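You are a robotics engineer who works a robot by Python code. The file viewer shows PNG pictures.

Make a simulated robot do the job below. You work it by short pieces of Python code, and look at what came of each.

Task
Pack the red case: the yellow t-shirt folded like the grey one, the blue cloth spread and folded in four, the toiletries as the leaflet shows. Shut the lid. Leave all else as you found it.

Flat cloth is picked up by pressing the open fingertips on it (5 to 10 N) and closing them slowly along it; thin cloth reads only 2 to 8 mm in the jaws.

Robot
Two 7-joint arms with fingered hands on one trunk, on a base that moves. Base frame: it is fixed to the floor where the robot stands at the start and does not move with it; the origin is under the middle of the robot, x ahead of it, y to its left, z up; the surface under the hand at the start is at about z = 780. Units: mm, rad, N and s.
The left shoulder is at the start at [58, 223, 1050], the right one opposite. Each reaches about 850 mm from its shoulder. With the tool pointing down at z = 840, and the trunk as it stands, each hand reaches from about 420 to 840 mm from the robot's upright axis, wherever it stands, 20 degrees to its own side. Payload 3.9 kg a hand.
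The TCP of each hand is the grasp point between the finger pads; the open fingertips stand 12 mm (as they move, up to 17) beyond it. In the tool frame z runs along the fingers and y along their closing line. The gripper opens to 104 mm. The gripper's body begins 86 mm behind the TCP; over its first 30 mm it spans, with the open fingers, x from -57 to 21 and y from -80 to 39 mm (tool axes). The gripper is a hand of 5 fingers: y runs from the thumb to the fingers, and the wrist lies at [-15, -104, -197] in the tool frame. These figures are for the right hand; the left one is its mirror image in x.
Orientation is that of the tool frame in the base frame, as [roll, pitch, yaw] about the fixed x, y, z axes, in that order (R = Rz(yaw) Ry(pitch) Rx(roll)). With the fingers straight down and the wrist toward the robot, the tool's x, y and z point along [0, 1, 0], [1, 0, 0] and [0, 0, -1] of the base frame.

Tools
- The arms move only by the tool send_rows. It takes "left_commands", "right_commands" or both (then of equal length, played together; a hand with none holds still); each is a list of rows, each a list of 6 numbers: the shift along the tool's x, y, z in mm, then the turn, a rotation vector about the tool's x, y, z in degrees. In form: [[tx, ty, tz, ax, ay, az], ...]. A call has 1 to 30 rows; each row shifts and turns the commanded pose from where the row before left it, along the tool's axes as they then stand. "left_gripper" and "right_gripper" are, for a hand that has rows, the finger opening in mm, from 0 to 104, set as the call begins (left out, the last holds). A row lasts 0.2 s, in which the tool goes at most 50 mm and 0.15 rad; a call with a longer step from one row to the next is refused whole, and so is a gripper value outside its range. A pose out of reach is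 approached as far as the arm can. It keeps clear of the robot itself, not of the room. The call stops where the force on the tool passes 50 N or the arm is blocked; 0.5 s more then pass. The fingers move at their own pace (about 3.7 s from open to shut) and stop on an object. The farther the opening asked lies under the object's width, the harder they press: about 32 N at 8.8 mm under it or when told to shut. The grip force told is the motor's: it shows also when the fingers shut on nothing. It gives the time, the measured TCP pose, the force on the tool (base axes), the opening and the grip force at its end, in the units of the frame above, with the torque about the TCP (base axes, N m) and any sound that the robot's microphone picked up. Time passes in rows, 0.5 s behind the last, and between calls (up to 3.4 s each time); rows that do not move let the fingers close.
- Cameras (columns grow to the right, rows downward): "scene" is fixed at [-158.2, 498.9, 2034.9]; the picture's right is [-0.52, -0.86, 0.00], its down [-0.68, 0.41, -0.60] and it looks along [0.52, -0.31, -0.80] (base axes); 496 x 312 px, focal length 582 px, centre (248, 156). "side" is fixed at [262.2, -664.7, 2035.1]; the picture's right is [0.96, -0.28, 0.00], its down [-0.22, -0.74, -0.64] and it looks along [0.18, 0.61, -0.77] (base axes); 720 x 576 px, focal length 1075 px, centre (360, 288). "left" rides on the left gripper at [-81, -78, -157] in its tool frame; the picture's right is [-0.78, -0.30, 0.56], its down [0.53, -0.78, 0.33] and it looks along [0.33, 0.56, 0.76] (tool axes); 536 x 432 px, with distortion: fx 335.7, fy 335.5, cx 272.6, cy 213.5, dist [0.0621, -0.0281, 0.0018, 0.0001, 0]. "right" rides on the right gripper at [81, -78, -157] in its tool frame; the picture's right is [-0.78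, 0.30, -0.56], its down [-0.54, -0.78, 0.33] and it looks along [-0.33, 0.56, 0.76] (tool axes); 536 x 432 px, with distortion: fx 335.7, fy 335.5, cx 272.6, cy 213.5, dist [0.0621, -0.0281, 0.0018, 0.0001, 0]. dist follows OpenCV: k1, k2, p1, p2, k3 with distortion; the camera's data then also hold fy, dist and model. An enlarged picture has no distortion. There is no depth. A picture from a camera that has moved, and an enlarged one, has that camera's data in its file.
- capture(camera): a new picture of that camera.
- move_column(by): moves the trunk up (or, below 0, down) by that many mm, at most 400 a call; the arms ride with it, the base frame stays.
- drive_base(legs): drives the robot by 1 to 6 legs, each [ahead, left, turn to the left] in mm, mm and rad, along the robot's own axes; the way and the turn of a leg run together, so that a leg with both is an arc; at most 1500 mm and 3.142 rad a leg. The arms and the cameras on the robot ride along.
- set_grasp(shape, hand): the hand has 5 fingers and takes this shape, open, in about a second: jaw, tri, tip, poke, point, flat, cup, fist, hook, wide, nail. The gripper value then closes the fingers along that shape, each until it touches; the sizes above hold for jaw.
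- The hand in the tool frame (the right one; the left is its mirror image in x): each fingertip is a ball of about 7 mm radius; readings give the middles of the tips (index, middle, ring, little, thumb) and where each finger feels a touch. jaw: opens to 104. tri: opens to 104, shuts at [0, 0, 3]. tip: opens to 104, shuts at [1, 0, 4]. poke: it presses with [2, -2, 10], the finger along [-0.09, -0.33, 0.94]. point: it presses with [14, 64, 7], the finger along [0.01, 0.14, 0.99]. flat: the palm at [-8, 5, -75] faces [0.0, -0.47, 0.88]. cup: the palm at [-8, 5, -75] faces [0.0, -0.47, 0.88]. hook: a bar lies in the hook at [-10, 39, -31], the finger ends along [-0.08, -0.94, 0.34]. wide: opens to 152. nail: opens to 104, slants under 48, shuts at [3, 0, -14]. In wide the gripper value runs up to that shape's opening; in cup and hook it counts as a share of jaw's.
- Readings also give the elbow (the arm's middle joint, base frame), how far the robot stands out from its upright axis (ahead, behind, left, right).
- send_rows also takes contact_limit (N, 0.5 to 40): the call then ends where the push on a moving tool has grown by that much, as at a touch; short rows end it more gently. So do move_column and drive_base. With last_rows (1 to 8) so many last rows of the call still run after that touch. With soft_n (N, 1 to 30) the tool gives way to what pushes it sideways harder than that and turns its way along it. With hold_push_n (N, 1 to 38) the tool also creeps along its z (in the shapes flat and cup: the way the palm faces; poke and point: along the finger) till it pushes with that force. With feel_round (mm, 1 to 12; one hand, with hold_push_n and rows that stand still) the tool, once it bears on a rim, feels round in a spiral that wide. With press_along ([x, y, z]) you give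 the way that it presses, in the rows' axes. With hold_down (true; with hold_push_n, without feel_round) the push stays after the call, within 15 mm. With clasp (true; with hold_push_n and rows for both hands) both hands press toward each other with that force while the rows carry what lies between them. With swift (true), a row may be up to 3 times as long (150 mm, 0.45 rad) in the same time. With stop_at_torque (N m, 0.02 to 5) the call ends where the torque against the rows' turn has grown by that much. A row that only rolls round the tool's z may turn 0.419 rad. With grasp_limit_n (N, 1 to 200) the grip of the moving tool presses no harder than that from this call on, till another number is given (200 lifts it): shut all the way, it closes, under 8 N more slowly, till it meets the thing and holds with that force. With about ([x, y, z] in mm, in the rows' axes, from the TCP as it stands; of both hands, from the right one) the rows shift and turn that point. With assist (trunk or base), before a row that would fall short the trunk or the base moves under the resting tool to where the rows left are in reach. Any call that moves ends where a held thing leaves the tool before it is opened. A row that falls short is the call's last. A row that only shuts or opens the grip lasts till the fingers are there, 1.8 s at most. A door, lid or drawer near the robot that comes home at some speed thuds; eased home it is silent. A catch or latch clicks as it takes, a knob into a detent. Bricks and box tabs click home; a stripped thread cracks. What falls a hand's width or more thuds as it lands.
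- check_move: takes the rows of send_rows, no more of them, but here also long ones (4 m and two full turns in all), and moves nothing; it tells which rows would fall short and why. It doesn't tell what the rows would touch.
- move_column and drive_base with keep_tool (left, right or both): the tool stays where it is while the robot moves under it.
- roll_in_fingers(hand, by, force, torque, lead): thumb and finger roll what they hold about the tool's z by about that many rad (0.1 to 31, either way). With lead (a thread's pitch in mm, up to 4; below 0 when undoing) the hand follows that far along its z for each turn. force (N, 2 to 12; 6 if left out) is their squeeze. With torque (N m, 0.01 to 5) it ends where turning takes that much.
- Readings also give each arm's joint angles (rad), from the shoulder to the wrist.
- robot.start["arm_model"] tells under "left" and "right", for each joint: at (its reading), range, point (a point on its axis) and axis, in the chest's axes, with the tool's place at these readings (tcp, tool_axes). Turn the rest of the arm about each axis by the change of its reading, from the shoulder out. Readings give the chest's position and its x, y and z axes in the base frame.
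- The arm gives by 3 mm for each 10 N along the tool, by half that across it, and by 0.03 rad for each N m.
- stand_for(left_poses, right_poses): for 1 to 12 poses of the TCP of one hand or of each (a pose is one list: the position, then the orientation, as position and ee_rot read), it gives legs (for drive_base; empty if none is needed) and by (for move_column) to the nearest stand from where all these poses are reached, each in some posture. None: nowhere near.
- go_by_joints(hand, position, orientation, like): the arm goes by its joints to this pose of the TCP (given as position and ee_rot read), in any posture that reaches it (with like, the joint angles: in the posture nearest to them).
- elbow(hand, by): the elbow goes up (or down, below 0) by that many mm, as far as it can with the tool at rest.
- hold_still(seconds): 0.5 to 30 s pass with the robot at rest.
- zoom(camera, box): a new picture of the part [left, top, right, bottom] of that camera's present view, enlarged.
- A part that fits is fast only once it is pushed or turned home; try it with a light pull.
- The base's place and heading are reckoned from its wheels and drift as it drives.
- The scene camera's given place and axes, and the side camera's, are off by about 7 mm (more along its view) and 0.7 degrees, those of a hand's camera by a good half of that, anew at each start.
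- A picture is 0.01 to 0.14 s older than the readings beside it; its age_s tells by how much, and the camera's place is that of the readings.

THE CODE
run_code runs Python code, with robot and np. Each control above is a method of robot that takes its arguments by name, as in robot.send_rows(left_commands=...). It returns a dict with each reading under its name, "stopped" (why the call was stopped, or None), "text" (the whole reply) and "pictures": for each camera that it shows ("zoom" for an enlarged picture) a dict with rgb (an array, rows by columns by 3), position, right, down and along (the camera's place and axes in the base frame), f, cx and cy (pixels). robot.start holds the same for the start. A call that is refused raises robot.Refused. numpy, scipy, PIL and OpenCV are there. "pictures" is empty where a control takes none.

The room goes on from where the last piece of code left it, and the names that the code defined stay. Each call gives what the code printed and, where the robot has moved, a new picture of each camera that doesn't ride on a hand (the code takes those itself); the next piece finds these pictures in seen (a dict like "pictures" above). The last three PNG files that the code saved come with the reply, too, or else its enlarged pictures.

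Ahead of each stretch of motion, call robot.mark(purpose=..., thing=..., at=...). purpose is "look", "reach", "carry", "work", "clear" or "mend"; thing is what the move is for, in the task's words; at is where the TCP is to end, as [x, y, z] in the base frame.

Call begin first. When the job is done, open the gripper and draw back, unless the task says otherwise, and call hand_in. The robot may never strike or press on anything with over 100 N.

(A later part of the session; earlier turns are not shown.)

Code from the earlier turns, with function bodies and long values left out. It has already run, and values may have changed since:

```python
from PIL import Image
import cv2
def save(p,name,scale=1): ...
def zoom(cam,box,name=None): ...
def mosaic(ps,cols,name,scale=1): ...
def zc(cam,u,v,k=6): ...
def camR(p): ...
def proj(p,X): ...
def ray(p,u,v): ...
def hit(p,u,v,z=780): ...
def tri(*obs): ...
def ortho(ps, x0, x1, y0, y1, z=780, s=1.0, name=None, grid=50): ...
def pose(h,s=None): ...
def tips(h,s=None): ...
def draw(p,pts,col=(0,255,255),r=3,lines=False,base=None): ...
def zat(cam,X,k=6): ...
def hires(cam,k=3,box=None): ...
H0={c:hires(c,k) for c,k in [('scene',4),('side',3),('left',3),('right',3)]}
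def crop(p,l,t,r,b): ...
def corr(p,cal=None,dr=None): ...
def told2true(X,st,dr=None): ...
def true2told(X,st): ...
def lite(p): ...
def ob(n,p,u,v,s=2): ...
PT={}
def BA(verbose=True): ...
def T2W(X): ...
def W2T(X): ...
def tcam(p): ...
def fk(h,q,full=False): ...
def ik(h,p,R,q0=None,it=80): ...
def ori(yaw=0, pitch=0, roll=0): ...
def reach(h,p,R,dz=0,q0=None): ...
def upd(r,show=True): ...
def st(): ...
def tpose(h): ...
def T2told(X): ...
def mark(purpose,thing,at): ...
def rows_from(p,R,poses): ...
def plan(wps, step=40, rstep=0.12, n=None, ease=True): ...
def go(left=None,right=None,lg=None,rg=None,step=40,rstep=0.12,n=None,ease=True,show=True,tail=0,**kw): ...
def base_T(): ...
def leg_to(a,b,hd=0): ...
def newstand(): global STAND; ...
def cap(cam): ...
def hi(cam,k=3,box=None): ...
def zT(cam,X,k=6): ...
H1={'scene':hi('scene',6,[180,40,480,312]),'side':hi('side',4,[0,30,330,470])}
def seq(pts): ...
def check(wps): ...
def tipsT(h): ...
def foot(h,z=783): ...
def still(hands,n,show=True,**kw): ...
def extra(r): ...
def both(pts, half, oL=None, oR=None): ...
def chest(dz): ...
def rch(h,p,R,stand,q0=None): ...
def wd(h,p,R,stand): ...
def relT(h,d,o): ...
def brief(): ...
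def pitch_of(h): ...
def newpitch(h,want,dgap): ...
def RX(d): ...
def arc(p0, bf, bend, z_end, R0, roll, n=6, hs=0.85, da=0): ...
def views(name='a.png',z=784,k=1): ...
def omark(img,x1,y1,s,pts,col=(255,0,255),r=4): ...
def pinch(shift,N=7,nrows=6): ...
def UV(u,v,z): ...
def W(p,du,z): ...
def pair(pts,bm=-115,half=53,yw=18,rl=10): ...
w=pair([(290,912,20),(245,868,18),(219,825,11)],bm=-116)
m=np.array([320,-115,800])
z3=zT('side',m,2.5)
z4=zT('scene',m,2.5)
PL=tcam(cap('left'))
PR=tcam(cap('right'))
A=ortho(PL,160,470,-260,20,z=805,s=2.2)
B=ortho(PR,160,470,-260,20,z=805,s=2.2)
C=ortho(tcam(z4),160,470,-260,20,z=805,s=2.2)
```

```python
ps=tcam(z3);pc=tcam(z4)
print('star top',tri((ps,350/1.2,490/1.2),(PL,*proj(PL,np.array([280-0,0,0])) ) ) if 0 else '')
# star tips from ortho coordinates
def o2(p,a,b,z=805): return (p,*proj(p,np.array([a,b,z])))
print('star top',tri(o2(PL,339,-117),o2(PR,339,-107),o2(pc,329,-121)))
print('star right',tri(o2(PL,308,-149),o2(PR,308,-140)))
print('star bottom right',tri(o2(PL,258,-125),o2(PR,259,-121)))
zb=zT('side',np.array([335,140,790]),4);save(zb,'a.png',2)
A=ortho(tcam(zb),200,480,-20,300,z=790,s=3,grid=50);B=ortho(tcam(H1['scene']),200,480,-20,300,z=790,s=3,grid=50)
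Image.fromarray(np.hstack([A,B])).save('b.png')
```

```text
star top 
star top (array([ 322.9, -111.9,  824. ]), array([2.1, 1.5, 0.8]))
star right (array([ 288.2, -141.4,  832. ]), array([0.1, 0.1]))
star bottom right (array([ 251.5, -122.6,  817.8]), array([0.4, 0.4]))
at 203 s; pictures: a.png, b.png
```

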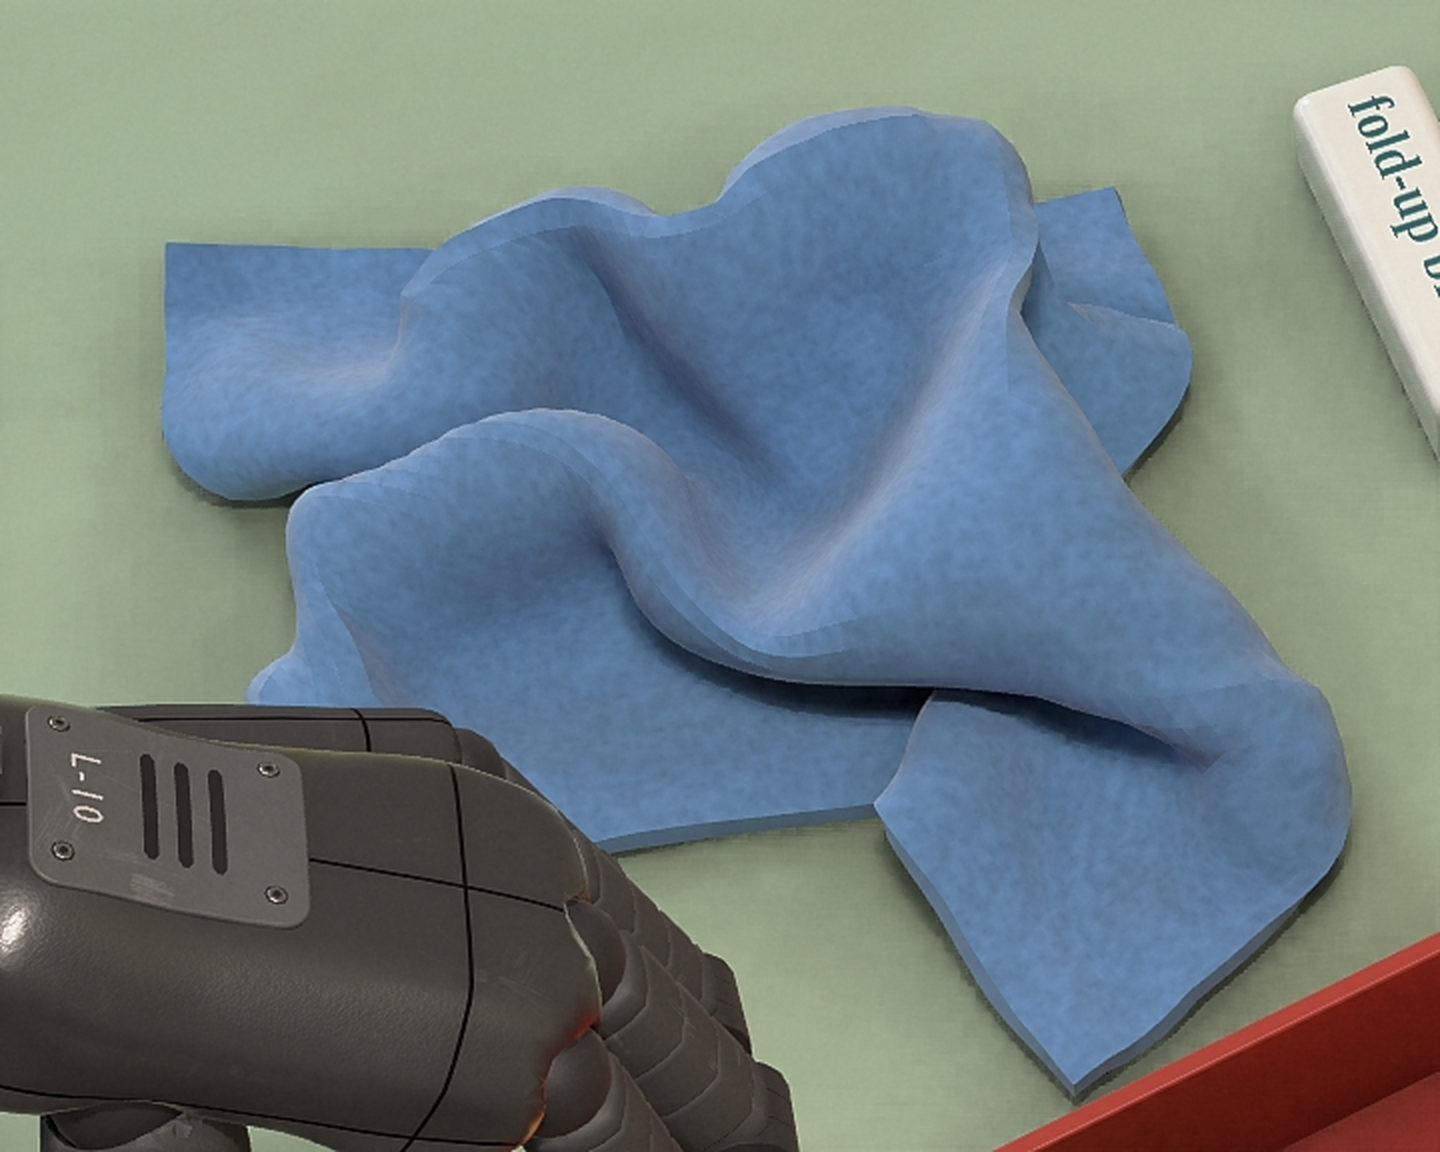

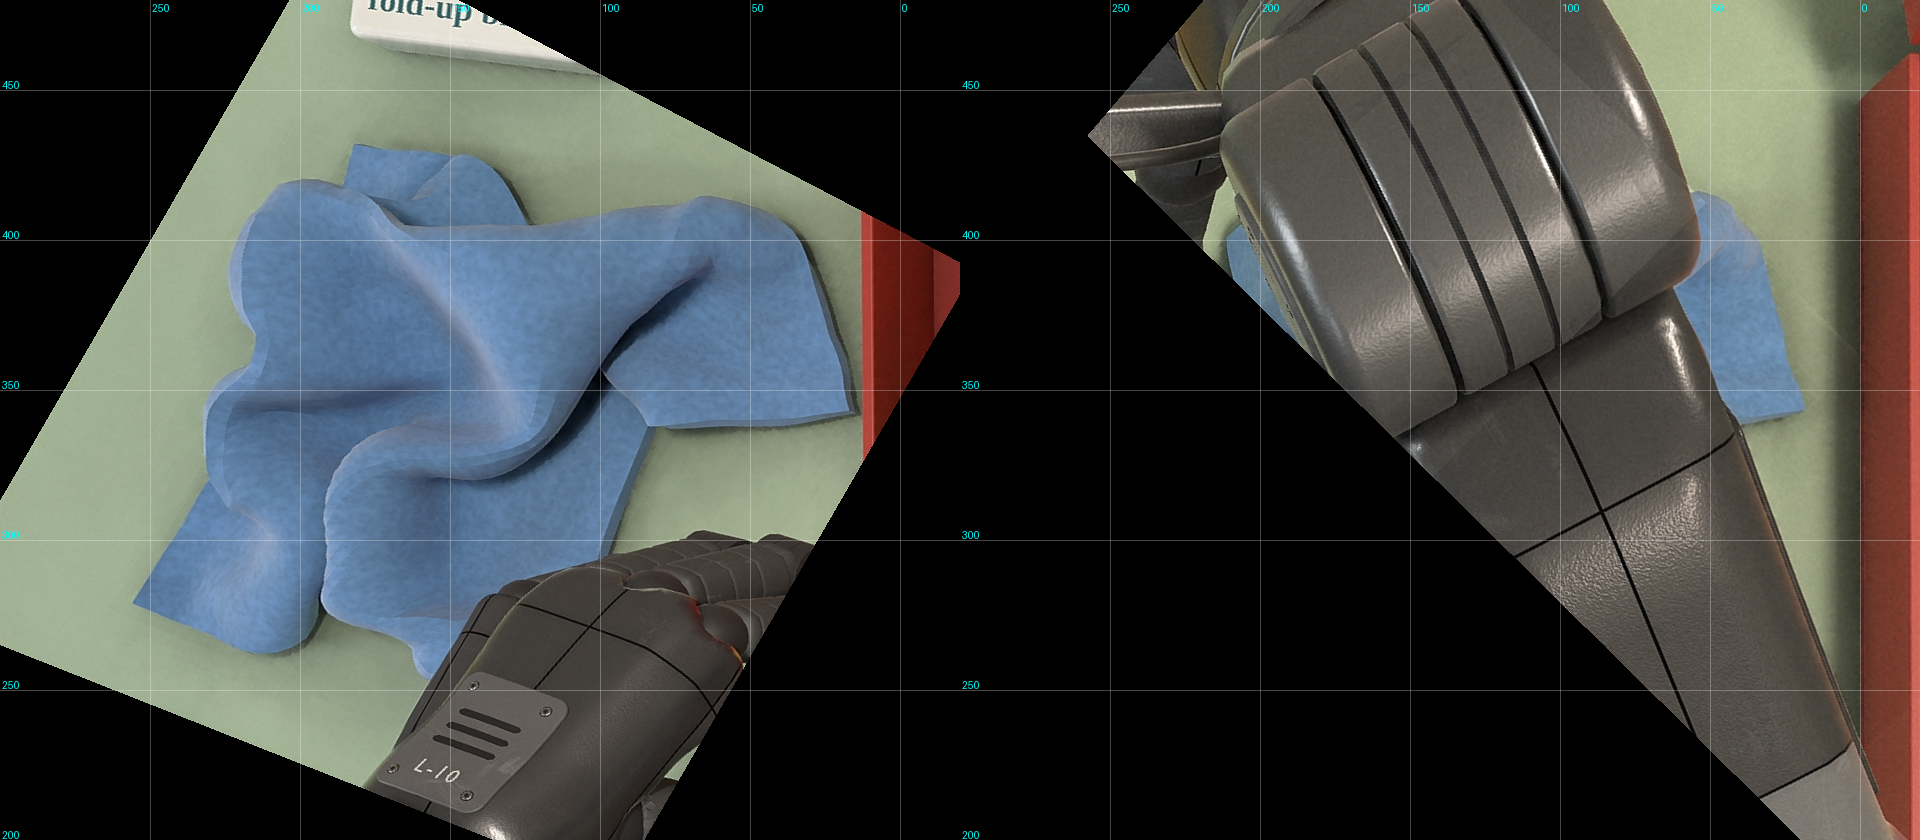

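```python
print(H0.keys(),H1.keys())
A=ortho(tcam(H0['side']),200,480,-20,300,z=788,s=3,grid=50);B=ortho(tcam(H0['scene']),200,480,-20,300,z=788,s=3,grid=50)
C=ortho(tcam(H1['side']),200,480,-20,300,z=788,s=3,grid=50)
Image.fromarray(np.hstack([A,C])).save('b.png')
zs=zT('scene',np.array([335,140,790]),4);
Image.fromarray(np.hstack([B,ortho(tcam(zs),200,480,-20,300,z=788,s=3,grid=50)])).save('c.png')
```

```text
dict_keys(['scene', 'side', 'left', 'right']) dict_keys(['scene', 'side', 'left', 'right'])
at 203 s; pictures: b.png, c.png
```

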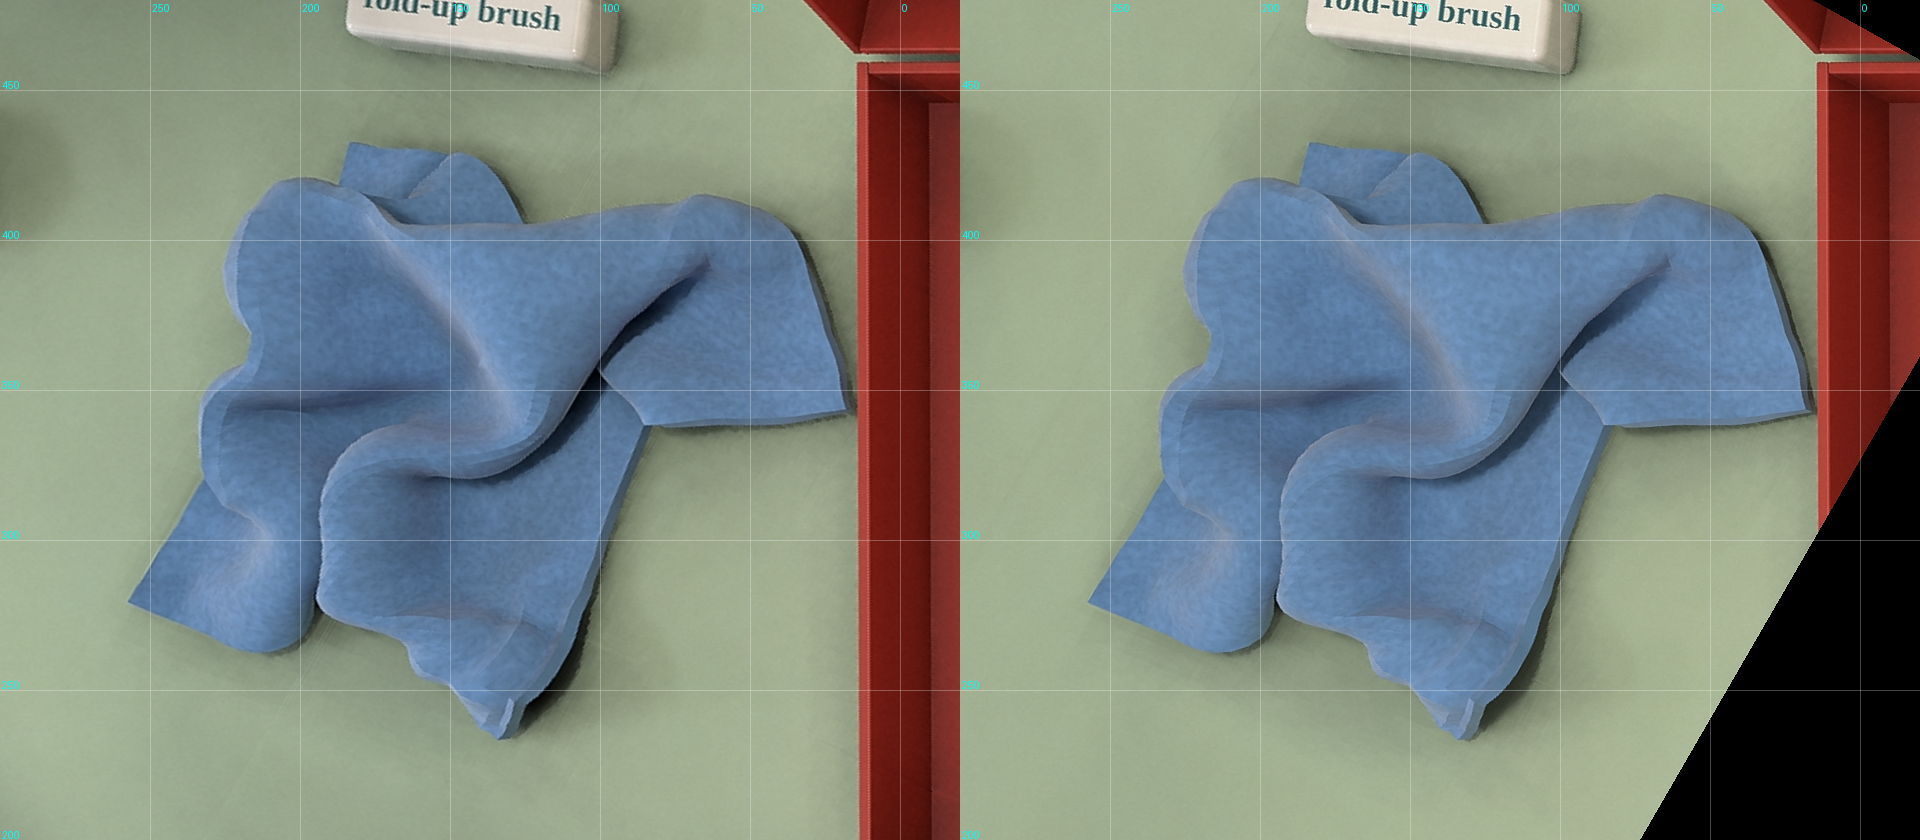

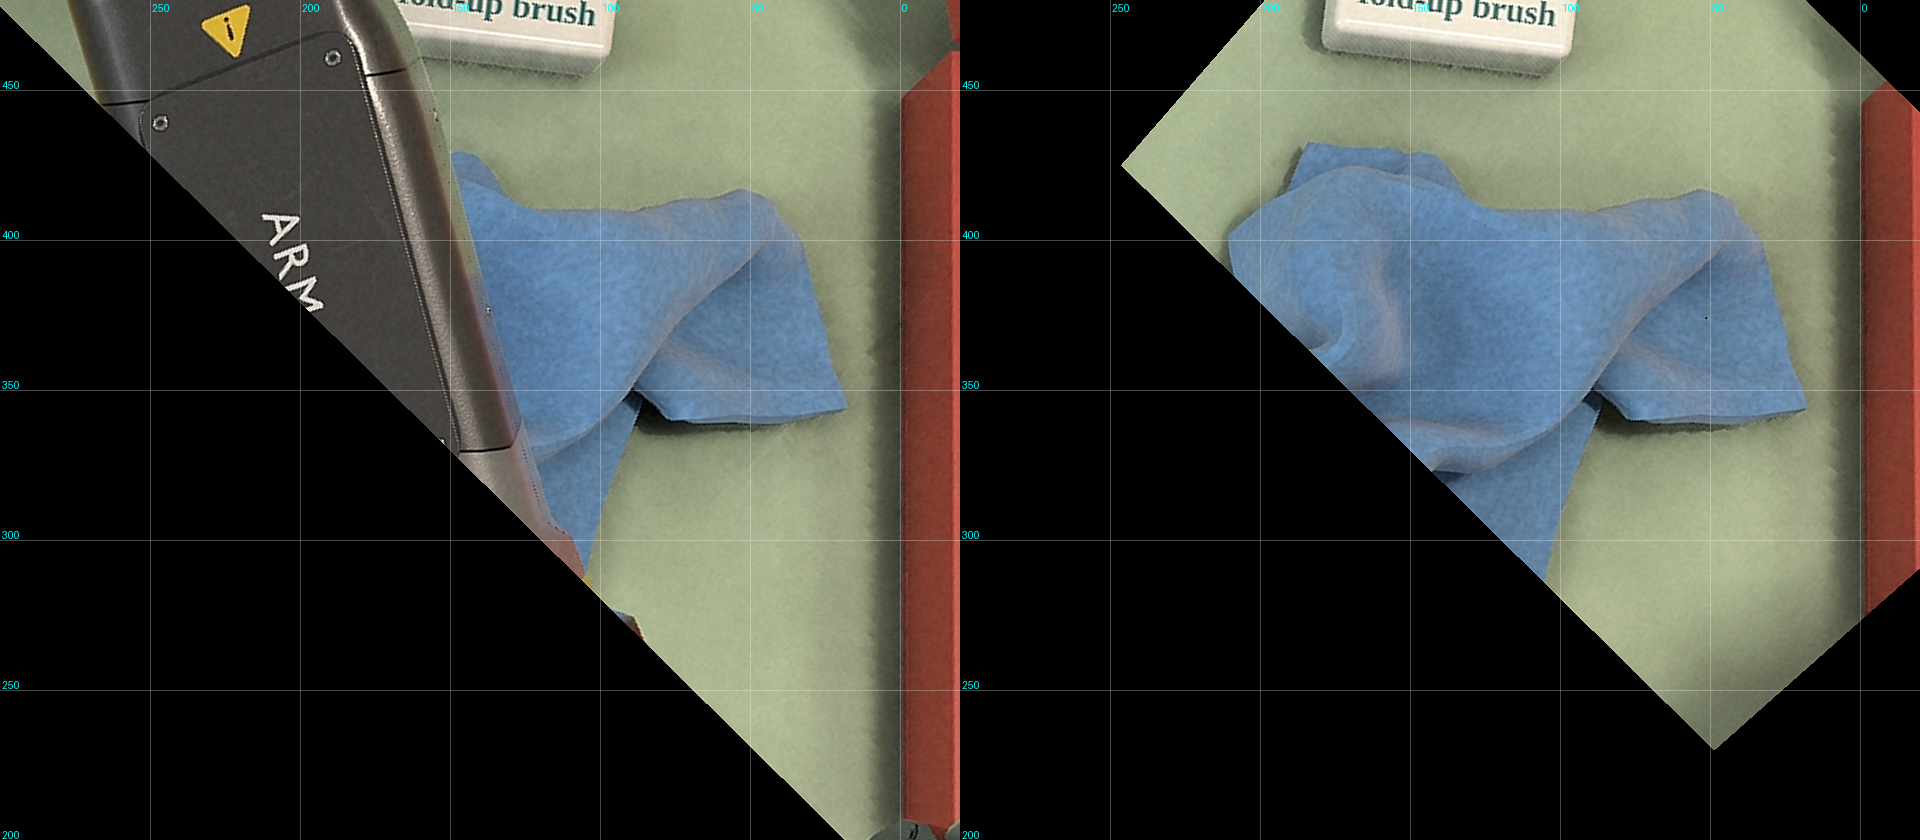

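```python
stand=(-235,335,-16,40)
print(wd('left',(286,237,795),ori(-62,0,-8),stand),wd('right',(251,136,795),ori(15,0,8),stand))
mark('reach','blue cloth near corners',(213,207,905))
upd(robot.drive_base(legs=[leg_to(-235,335,-16)]));newstand();print(base_T())
views('a.png')
PL=tcam(cap('left'));PR=tcam(cap('right'))
zl=zT('left',np.array([245,135,795]),3);zr=zT('right',np.array([245,135,795]),3)
mosaic([zl['rgb'],zr['rgb']],2,'b.png',1.6)
```

```text
459 431
t 206.1 stopped None
  left T [232.4 252.9 905.2] z-axis [-0.01, -0.2, -0.98] y-axis [0.82, -0.56, 0.1] F [ 0.1 -0.3  0.1] gap 25.0 grip 0.1
  right T [201.4 141.3 905.6] z-axis [0.09, 0.18, -0.98] y-axis [0.99, 0.03, 0.1] F [-0.1  0.1  0.2] gap 27.2 grip 0.1
(array([-233.2,  320.9]), np.float64(-0.2947765509812441))
at 206 s; pictures: scene, side, a.png, b.png
```

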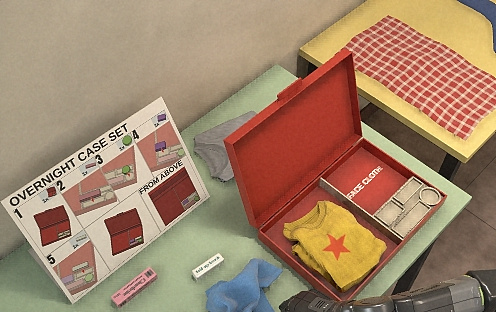

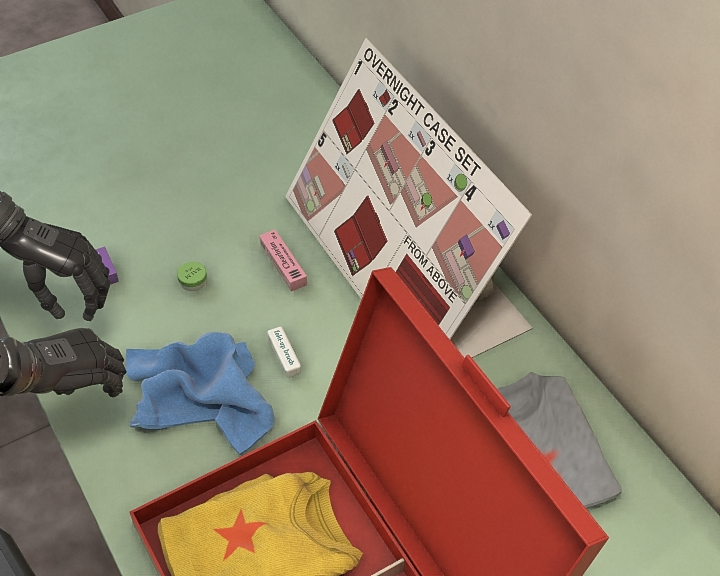

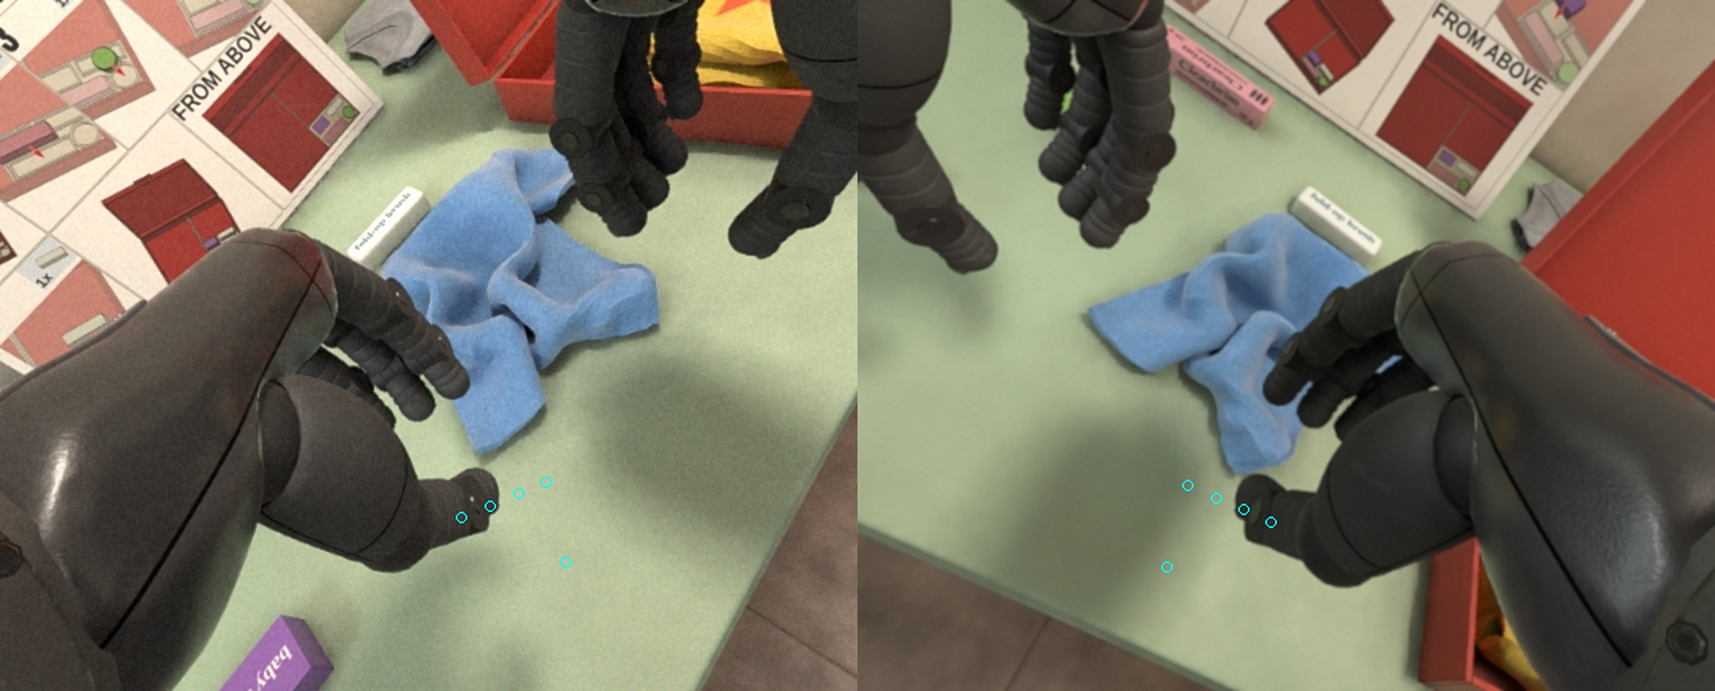

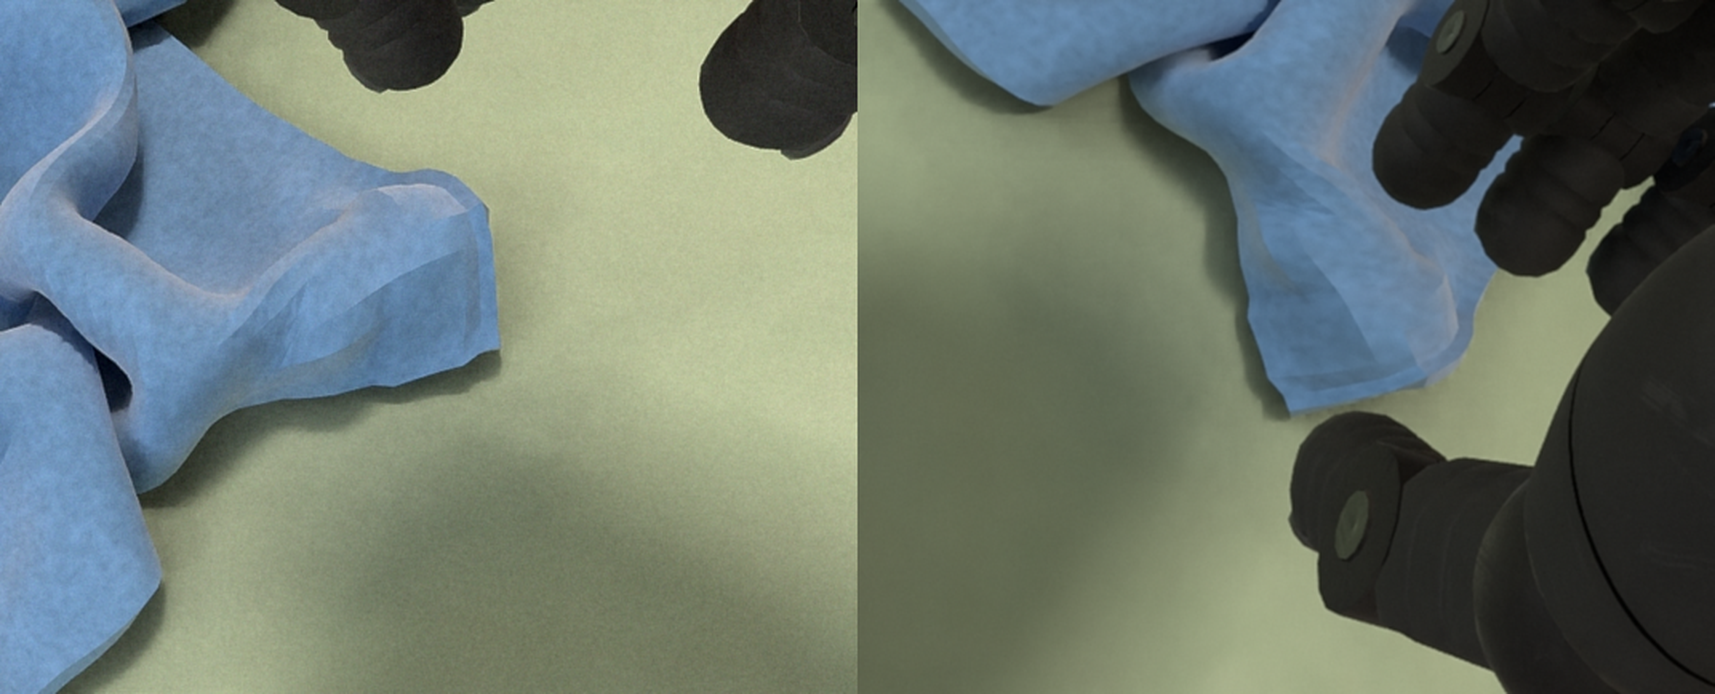

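```python
a=tcam(zl);b=tcam(zr)
print('D tip',tri((a,498/1.6,350/1.6),(b,(1290-857)/1.6,413/1.6)))
print('D hump',tri((a,488/1.6,208/1.6),(b,(1428-857)/1.6,385/1.6)))
print('A',tri((PL,483/1.6,455/1.6),(PR,(1090-857)/1.6,310/1.6)))
zs=zT('side',np.array([262,190,790]),6)
zl2=zT('left',np.array([280,250,790]),4);zr2=zT('right',np.array([280,250,790]),4)
X=np.array([[279,256,788],[278,253,794]])
mosaic([draw(tcam(zl2),X),draw(tcam(zr2),X)],2,'a.png',1.6)
save(zs,'b.png',2)
```

```text
D tip (array([237.3, 128.1, 788.4]), array([0.2, 0.2]))
D hump (array([246.6, 109.5, 804.9]), array([0.4, 0.4]))
A (array([280.5, 242.3, 797.1]), array([1.9, 1.9]))
at 206 s; pictures: a.png, b.png
```

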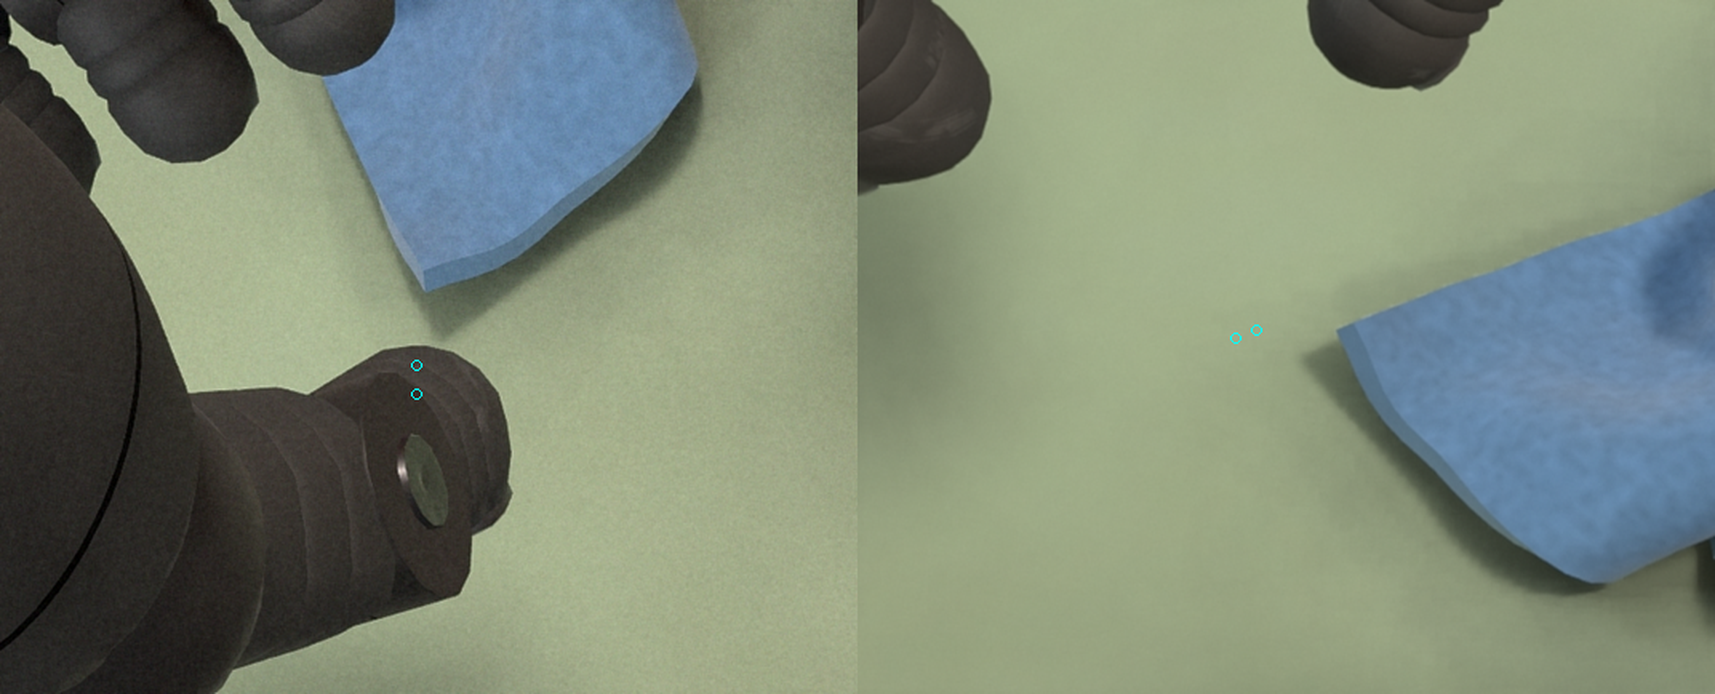

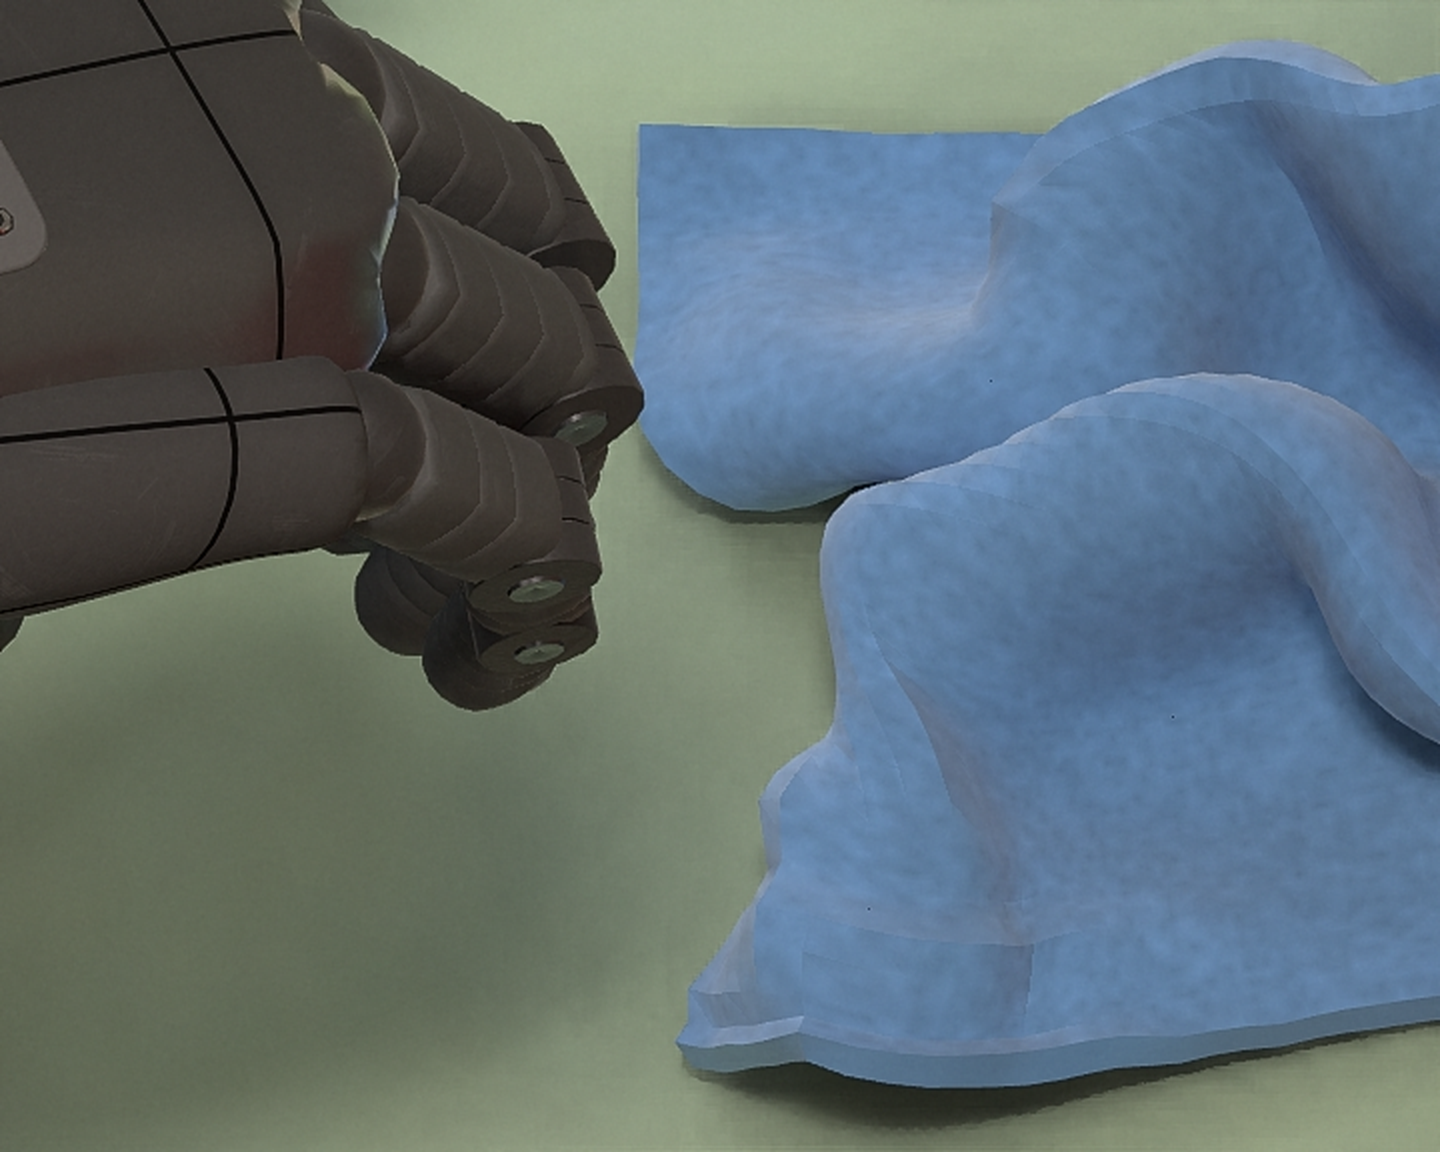

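```python
l0=cap('left');r0=cap('right')
zl3=zT('left',W2T(PT['leafBR']),6);zr3=zT('right',W2T(PT['leafBR']),6)
zl4=zT('left',W2T(PT['baseBL']),6);zr4=zT('right',W2T(PT['pinkBR']),6)
print({k:W2T(PT[k]).round(0).tolist() for k in('leafBR','baseBL','pinkBR','pinkFR','purBR','purFR','blueA','blueB','blueC')})
allp=np.array([W2T(v) for v in PT.values()])
mosaic([draw(tcam(z),allp) for z in(zl3,zr3,zl4,zr4)],2,'a.png',1.3)
```

```text
{'leafBR': [621.0, -0.0, 784.0], 'baseBL': [451.0, -4.0, 819.0], 'pinkBR': [565.0, 239.0, 800.0], 'pinkFR': [539.0, 239.0, 800.0], 'purBR': [319.0, 388.0, 800.0], 'purFR': [284.0, 391.0, 801.0], 'blueA': [278.0, 253.0, 794.0], 'blueB': [433.0, 184.0, 787.0], 'blueC': [344.0, 19.0, 789.0]}
at 206 s; pictures: a.png
```

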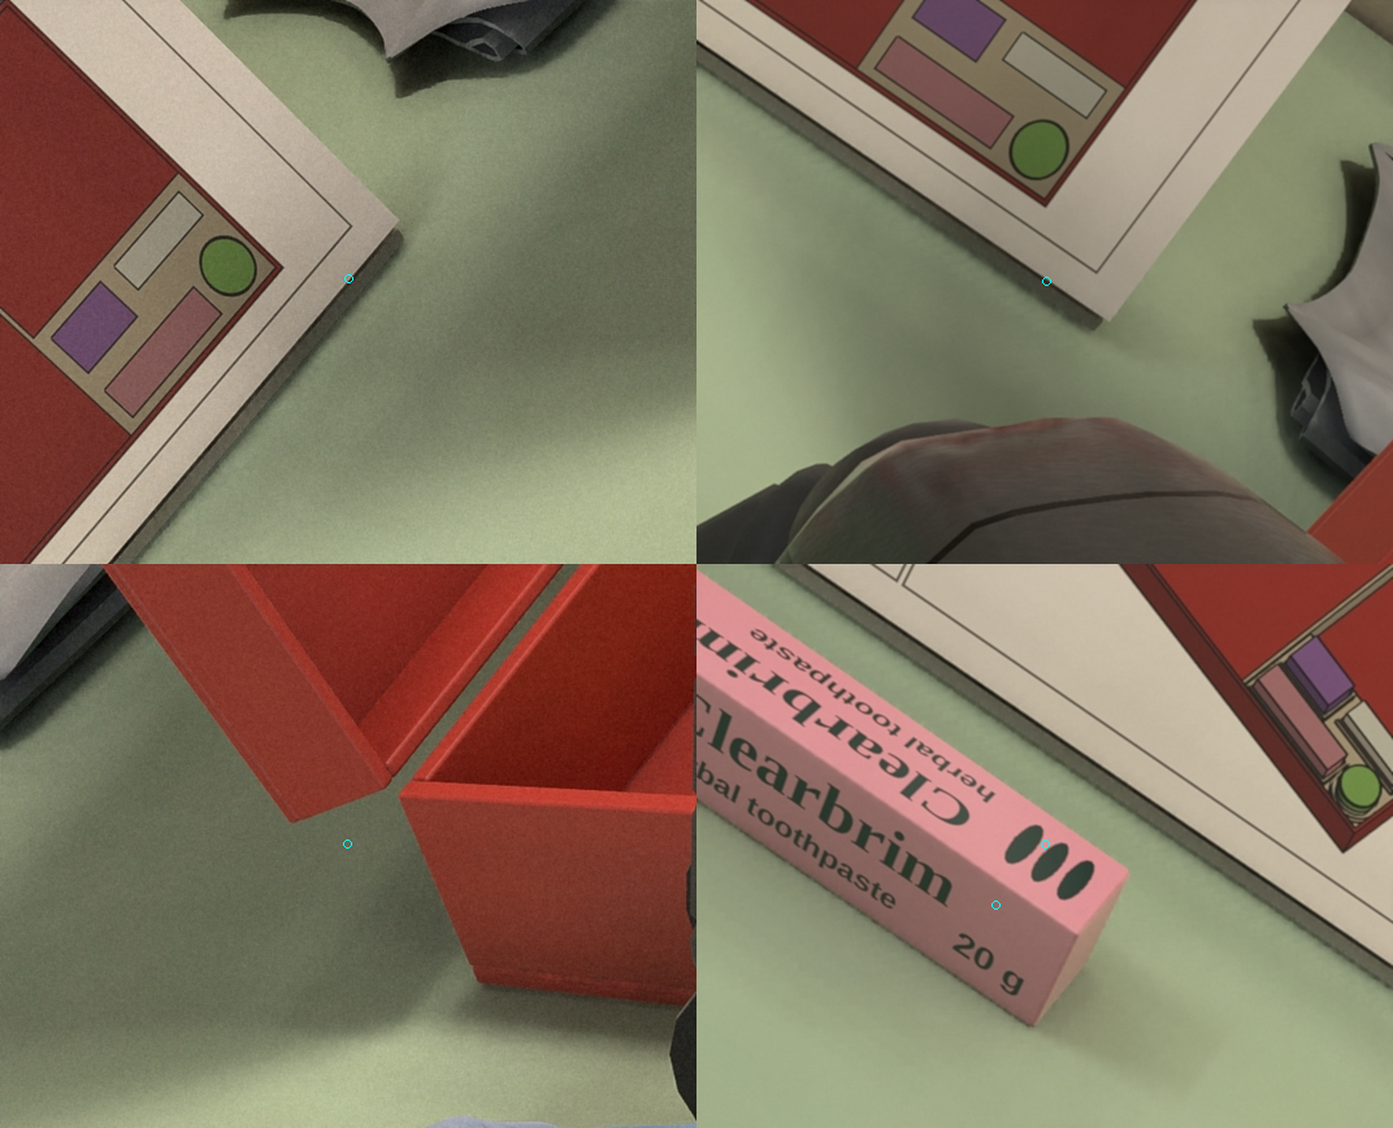

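```python
k=1.3
ob('leafBR',zl3,399/k,220/k,3);ob('leafBR',zr3,(1109-696.8)/k,321/k,3)
ob('baseBL',zl4,400/k,(797-564)/k,3);ob('pinkBR',zr4,(1129-696.8)/k,(872-564)/k,3);ob('pinkFR',zr4,(1077-696.8)/k,(933-564)/k,3)
ob('blueA',zl2,424/1.6,268/1.6,3);ob('blueA',zr2,(1354-857)/1.6,323/1.6,3);ob('blueA',zs,320,62,3)
BA()
a=tcam(zl);b=tcam(zr)
Dt=tri((a,498/1.6,350/1.6),(b,(1290-857)/1.6,413/1.6));print('D tip',Dt)
print('D hump',tri((a,488/1.6,208/1.6),(b,(1428-857)/1.6,385/1.6)))
At=tri((tcam(zl2),424/1.6,268/1.6),(tcam(zr2),(1354-857)/1.6,323/1.6));print('A',At,W2T(PT['blueA']))
st();print(base_T())
```

```text
res pinkBR right [ 0.7 -3.3]
res lidLrim scene [-2.  -2.9]
scene [ 1.  -4.5 -2.9] [0.52, 0.43, 0.17]
side [ 0.9  3.3 -1.8] [0.42, 0.32, 0.09]
left [-3.7  3.7 -0.9] [-0.0, -0.14, -0.11]
right [ 3.2 -0.5  0.7] [-0.05, 0.14, 0.08]
drift 1 [0.5 0.6] 0.59
drift 2 [-0. -0.] 0.0
drift 3 [-0. -0.] -0.0
drift 4 [-0. -0.] 0.0
drift 5 [-0.  0.] -0.0
drift 6 [-0.  0.] 0.0
drift 7 [-4.8 -2.3] 1.76
D tip (array([234.4, 136.1, 783.1]), array([0.1, 0.1]))
D hump (array([244.3, 117.3, 799.9]), array([0.1, 0.1]))
A (array([277. , 253.2, 796.6]), array([0.1, 0.1])) [277.7 253.4 795. ]
t 206.1 stopped None
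  left T [224.7 262.8 905.2] z-axis [-0.01, -0.2, -0.98] y-axis [0.83, -0.54, 0.1] F [ 0.1 -0.3  0.1] gap 25.0 grip 0.1
  right T [196.1 150.5 905.6] z-axis [0.09, 0.18, -0.98] y-axis [0.99, 0.05, 0.1] F [-0.1  0.1  0.2] gap 27.2 grip 0.1
(array([-242.3,  320.4]), np.float64(-0.27256118720270694))
at 206 s; pictures: none, as the robot has not moved
```

```python
def dirv(d): return np.array([np.cos(np.radians(d)),np.sin(np.radians(d)),0])
A_=np.array([277,253.2,0]);D_=np.array([234.4,136.1,0])
pl=A_+dirv(-64)*(21-10);pr=D_+dirv(-4)*(23-10)+[0,1,0]
print(pl,pr)
wl=seq([(pl+[-8,4,860],(-58,2,-6)),(pl+[0,0,826],(-64,0,-4))]);wr=seq([(pr+[-8,2,860],(-2,2,6)),(pr+[0,0,826],(-4,0,4))])
check({'left':wl+seq([(pl+[0,0,793],(-64,0,-4))]),'right':wr+seq([(pr+[0,0,793],(-4,0,4))])})
```

```text
[281.8 243.3   0. ] [247.4 136.2   0. ]
every row is in reach
at 206 s; pictures: scene, side
```

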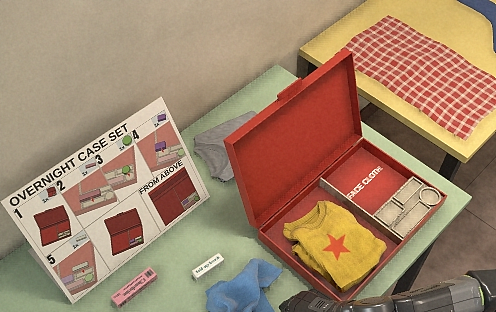

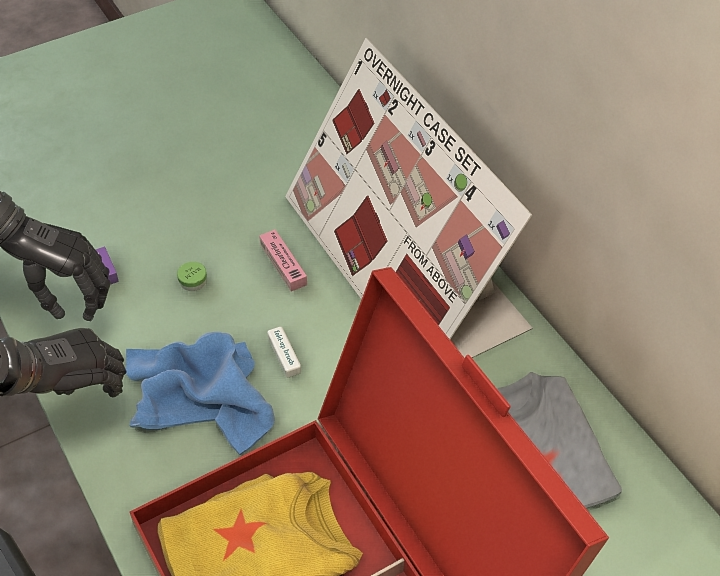

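```python
mark('reach','blue cloth near corners',(265,190,797))
go(left=wl+seq([(pl+[0,0,803],(-64,0,-4))]),right=wr+seq([(pr+[0,0,803],(-4,0,4))]),lg=27,rg=31,step=16)
brief()
def pv(name='a.png',k=3,cross=False):
    out=[]
    for c,h in((('left','left'),('right','right')) if not cross else (('left','left'),('right','right'),('right','left'),('left','right'))):
        out.append(zT(c,tpose(h)[0]+[0,0,-8],k)['rgb'])
    mosaic(out,2,name,1.4)
pv(cross=True)
```

```text
t 208.7 stopped None
  left T [281.8 243.6 802.8] z-axis [-0.06, -0.03, -1.0] y-axis [0.44, -0.9, -0.0] F [-0.2 -0.5 -0.1] gap 25.0 grip 0.1
  right T [247.2 136.8 802.7] z-axis [0.01, 0.07, -1.0] y-axis [1.0, -0.07, 0.0] F [0.  0.3 0.2] gap 30.7 grip 0.1
  rows 10 err {'left': [-0.0, 0.3, -0.2], 'right': [-0.1, 0.6, -0.3]}
  left tq [0.05, -0.03, 0.03] tips [[284.7, 223.1, 799.2], [299.5, 230.0, 798.1], [315.3, 237.1, 801.5], [273.0, 261.9, 799.8]]
  right tq [-0.04, 0.01, -0.01] tips [[269.5, 141.8, 799.5], [268.1, 124.8, 797.4], [268.1, 107.6, 799.7], [224.2, 138.7, 799.3]]
at 209 s; pictures: scene, side, a.png
```

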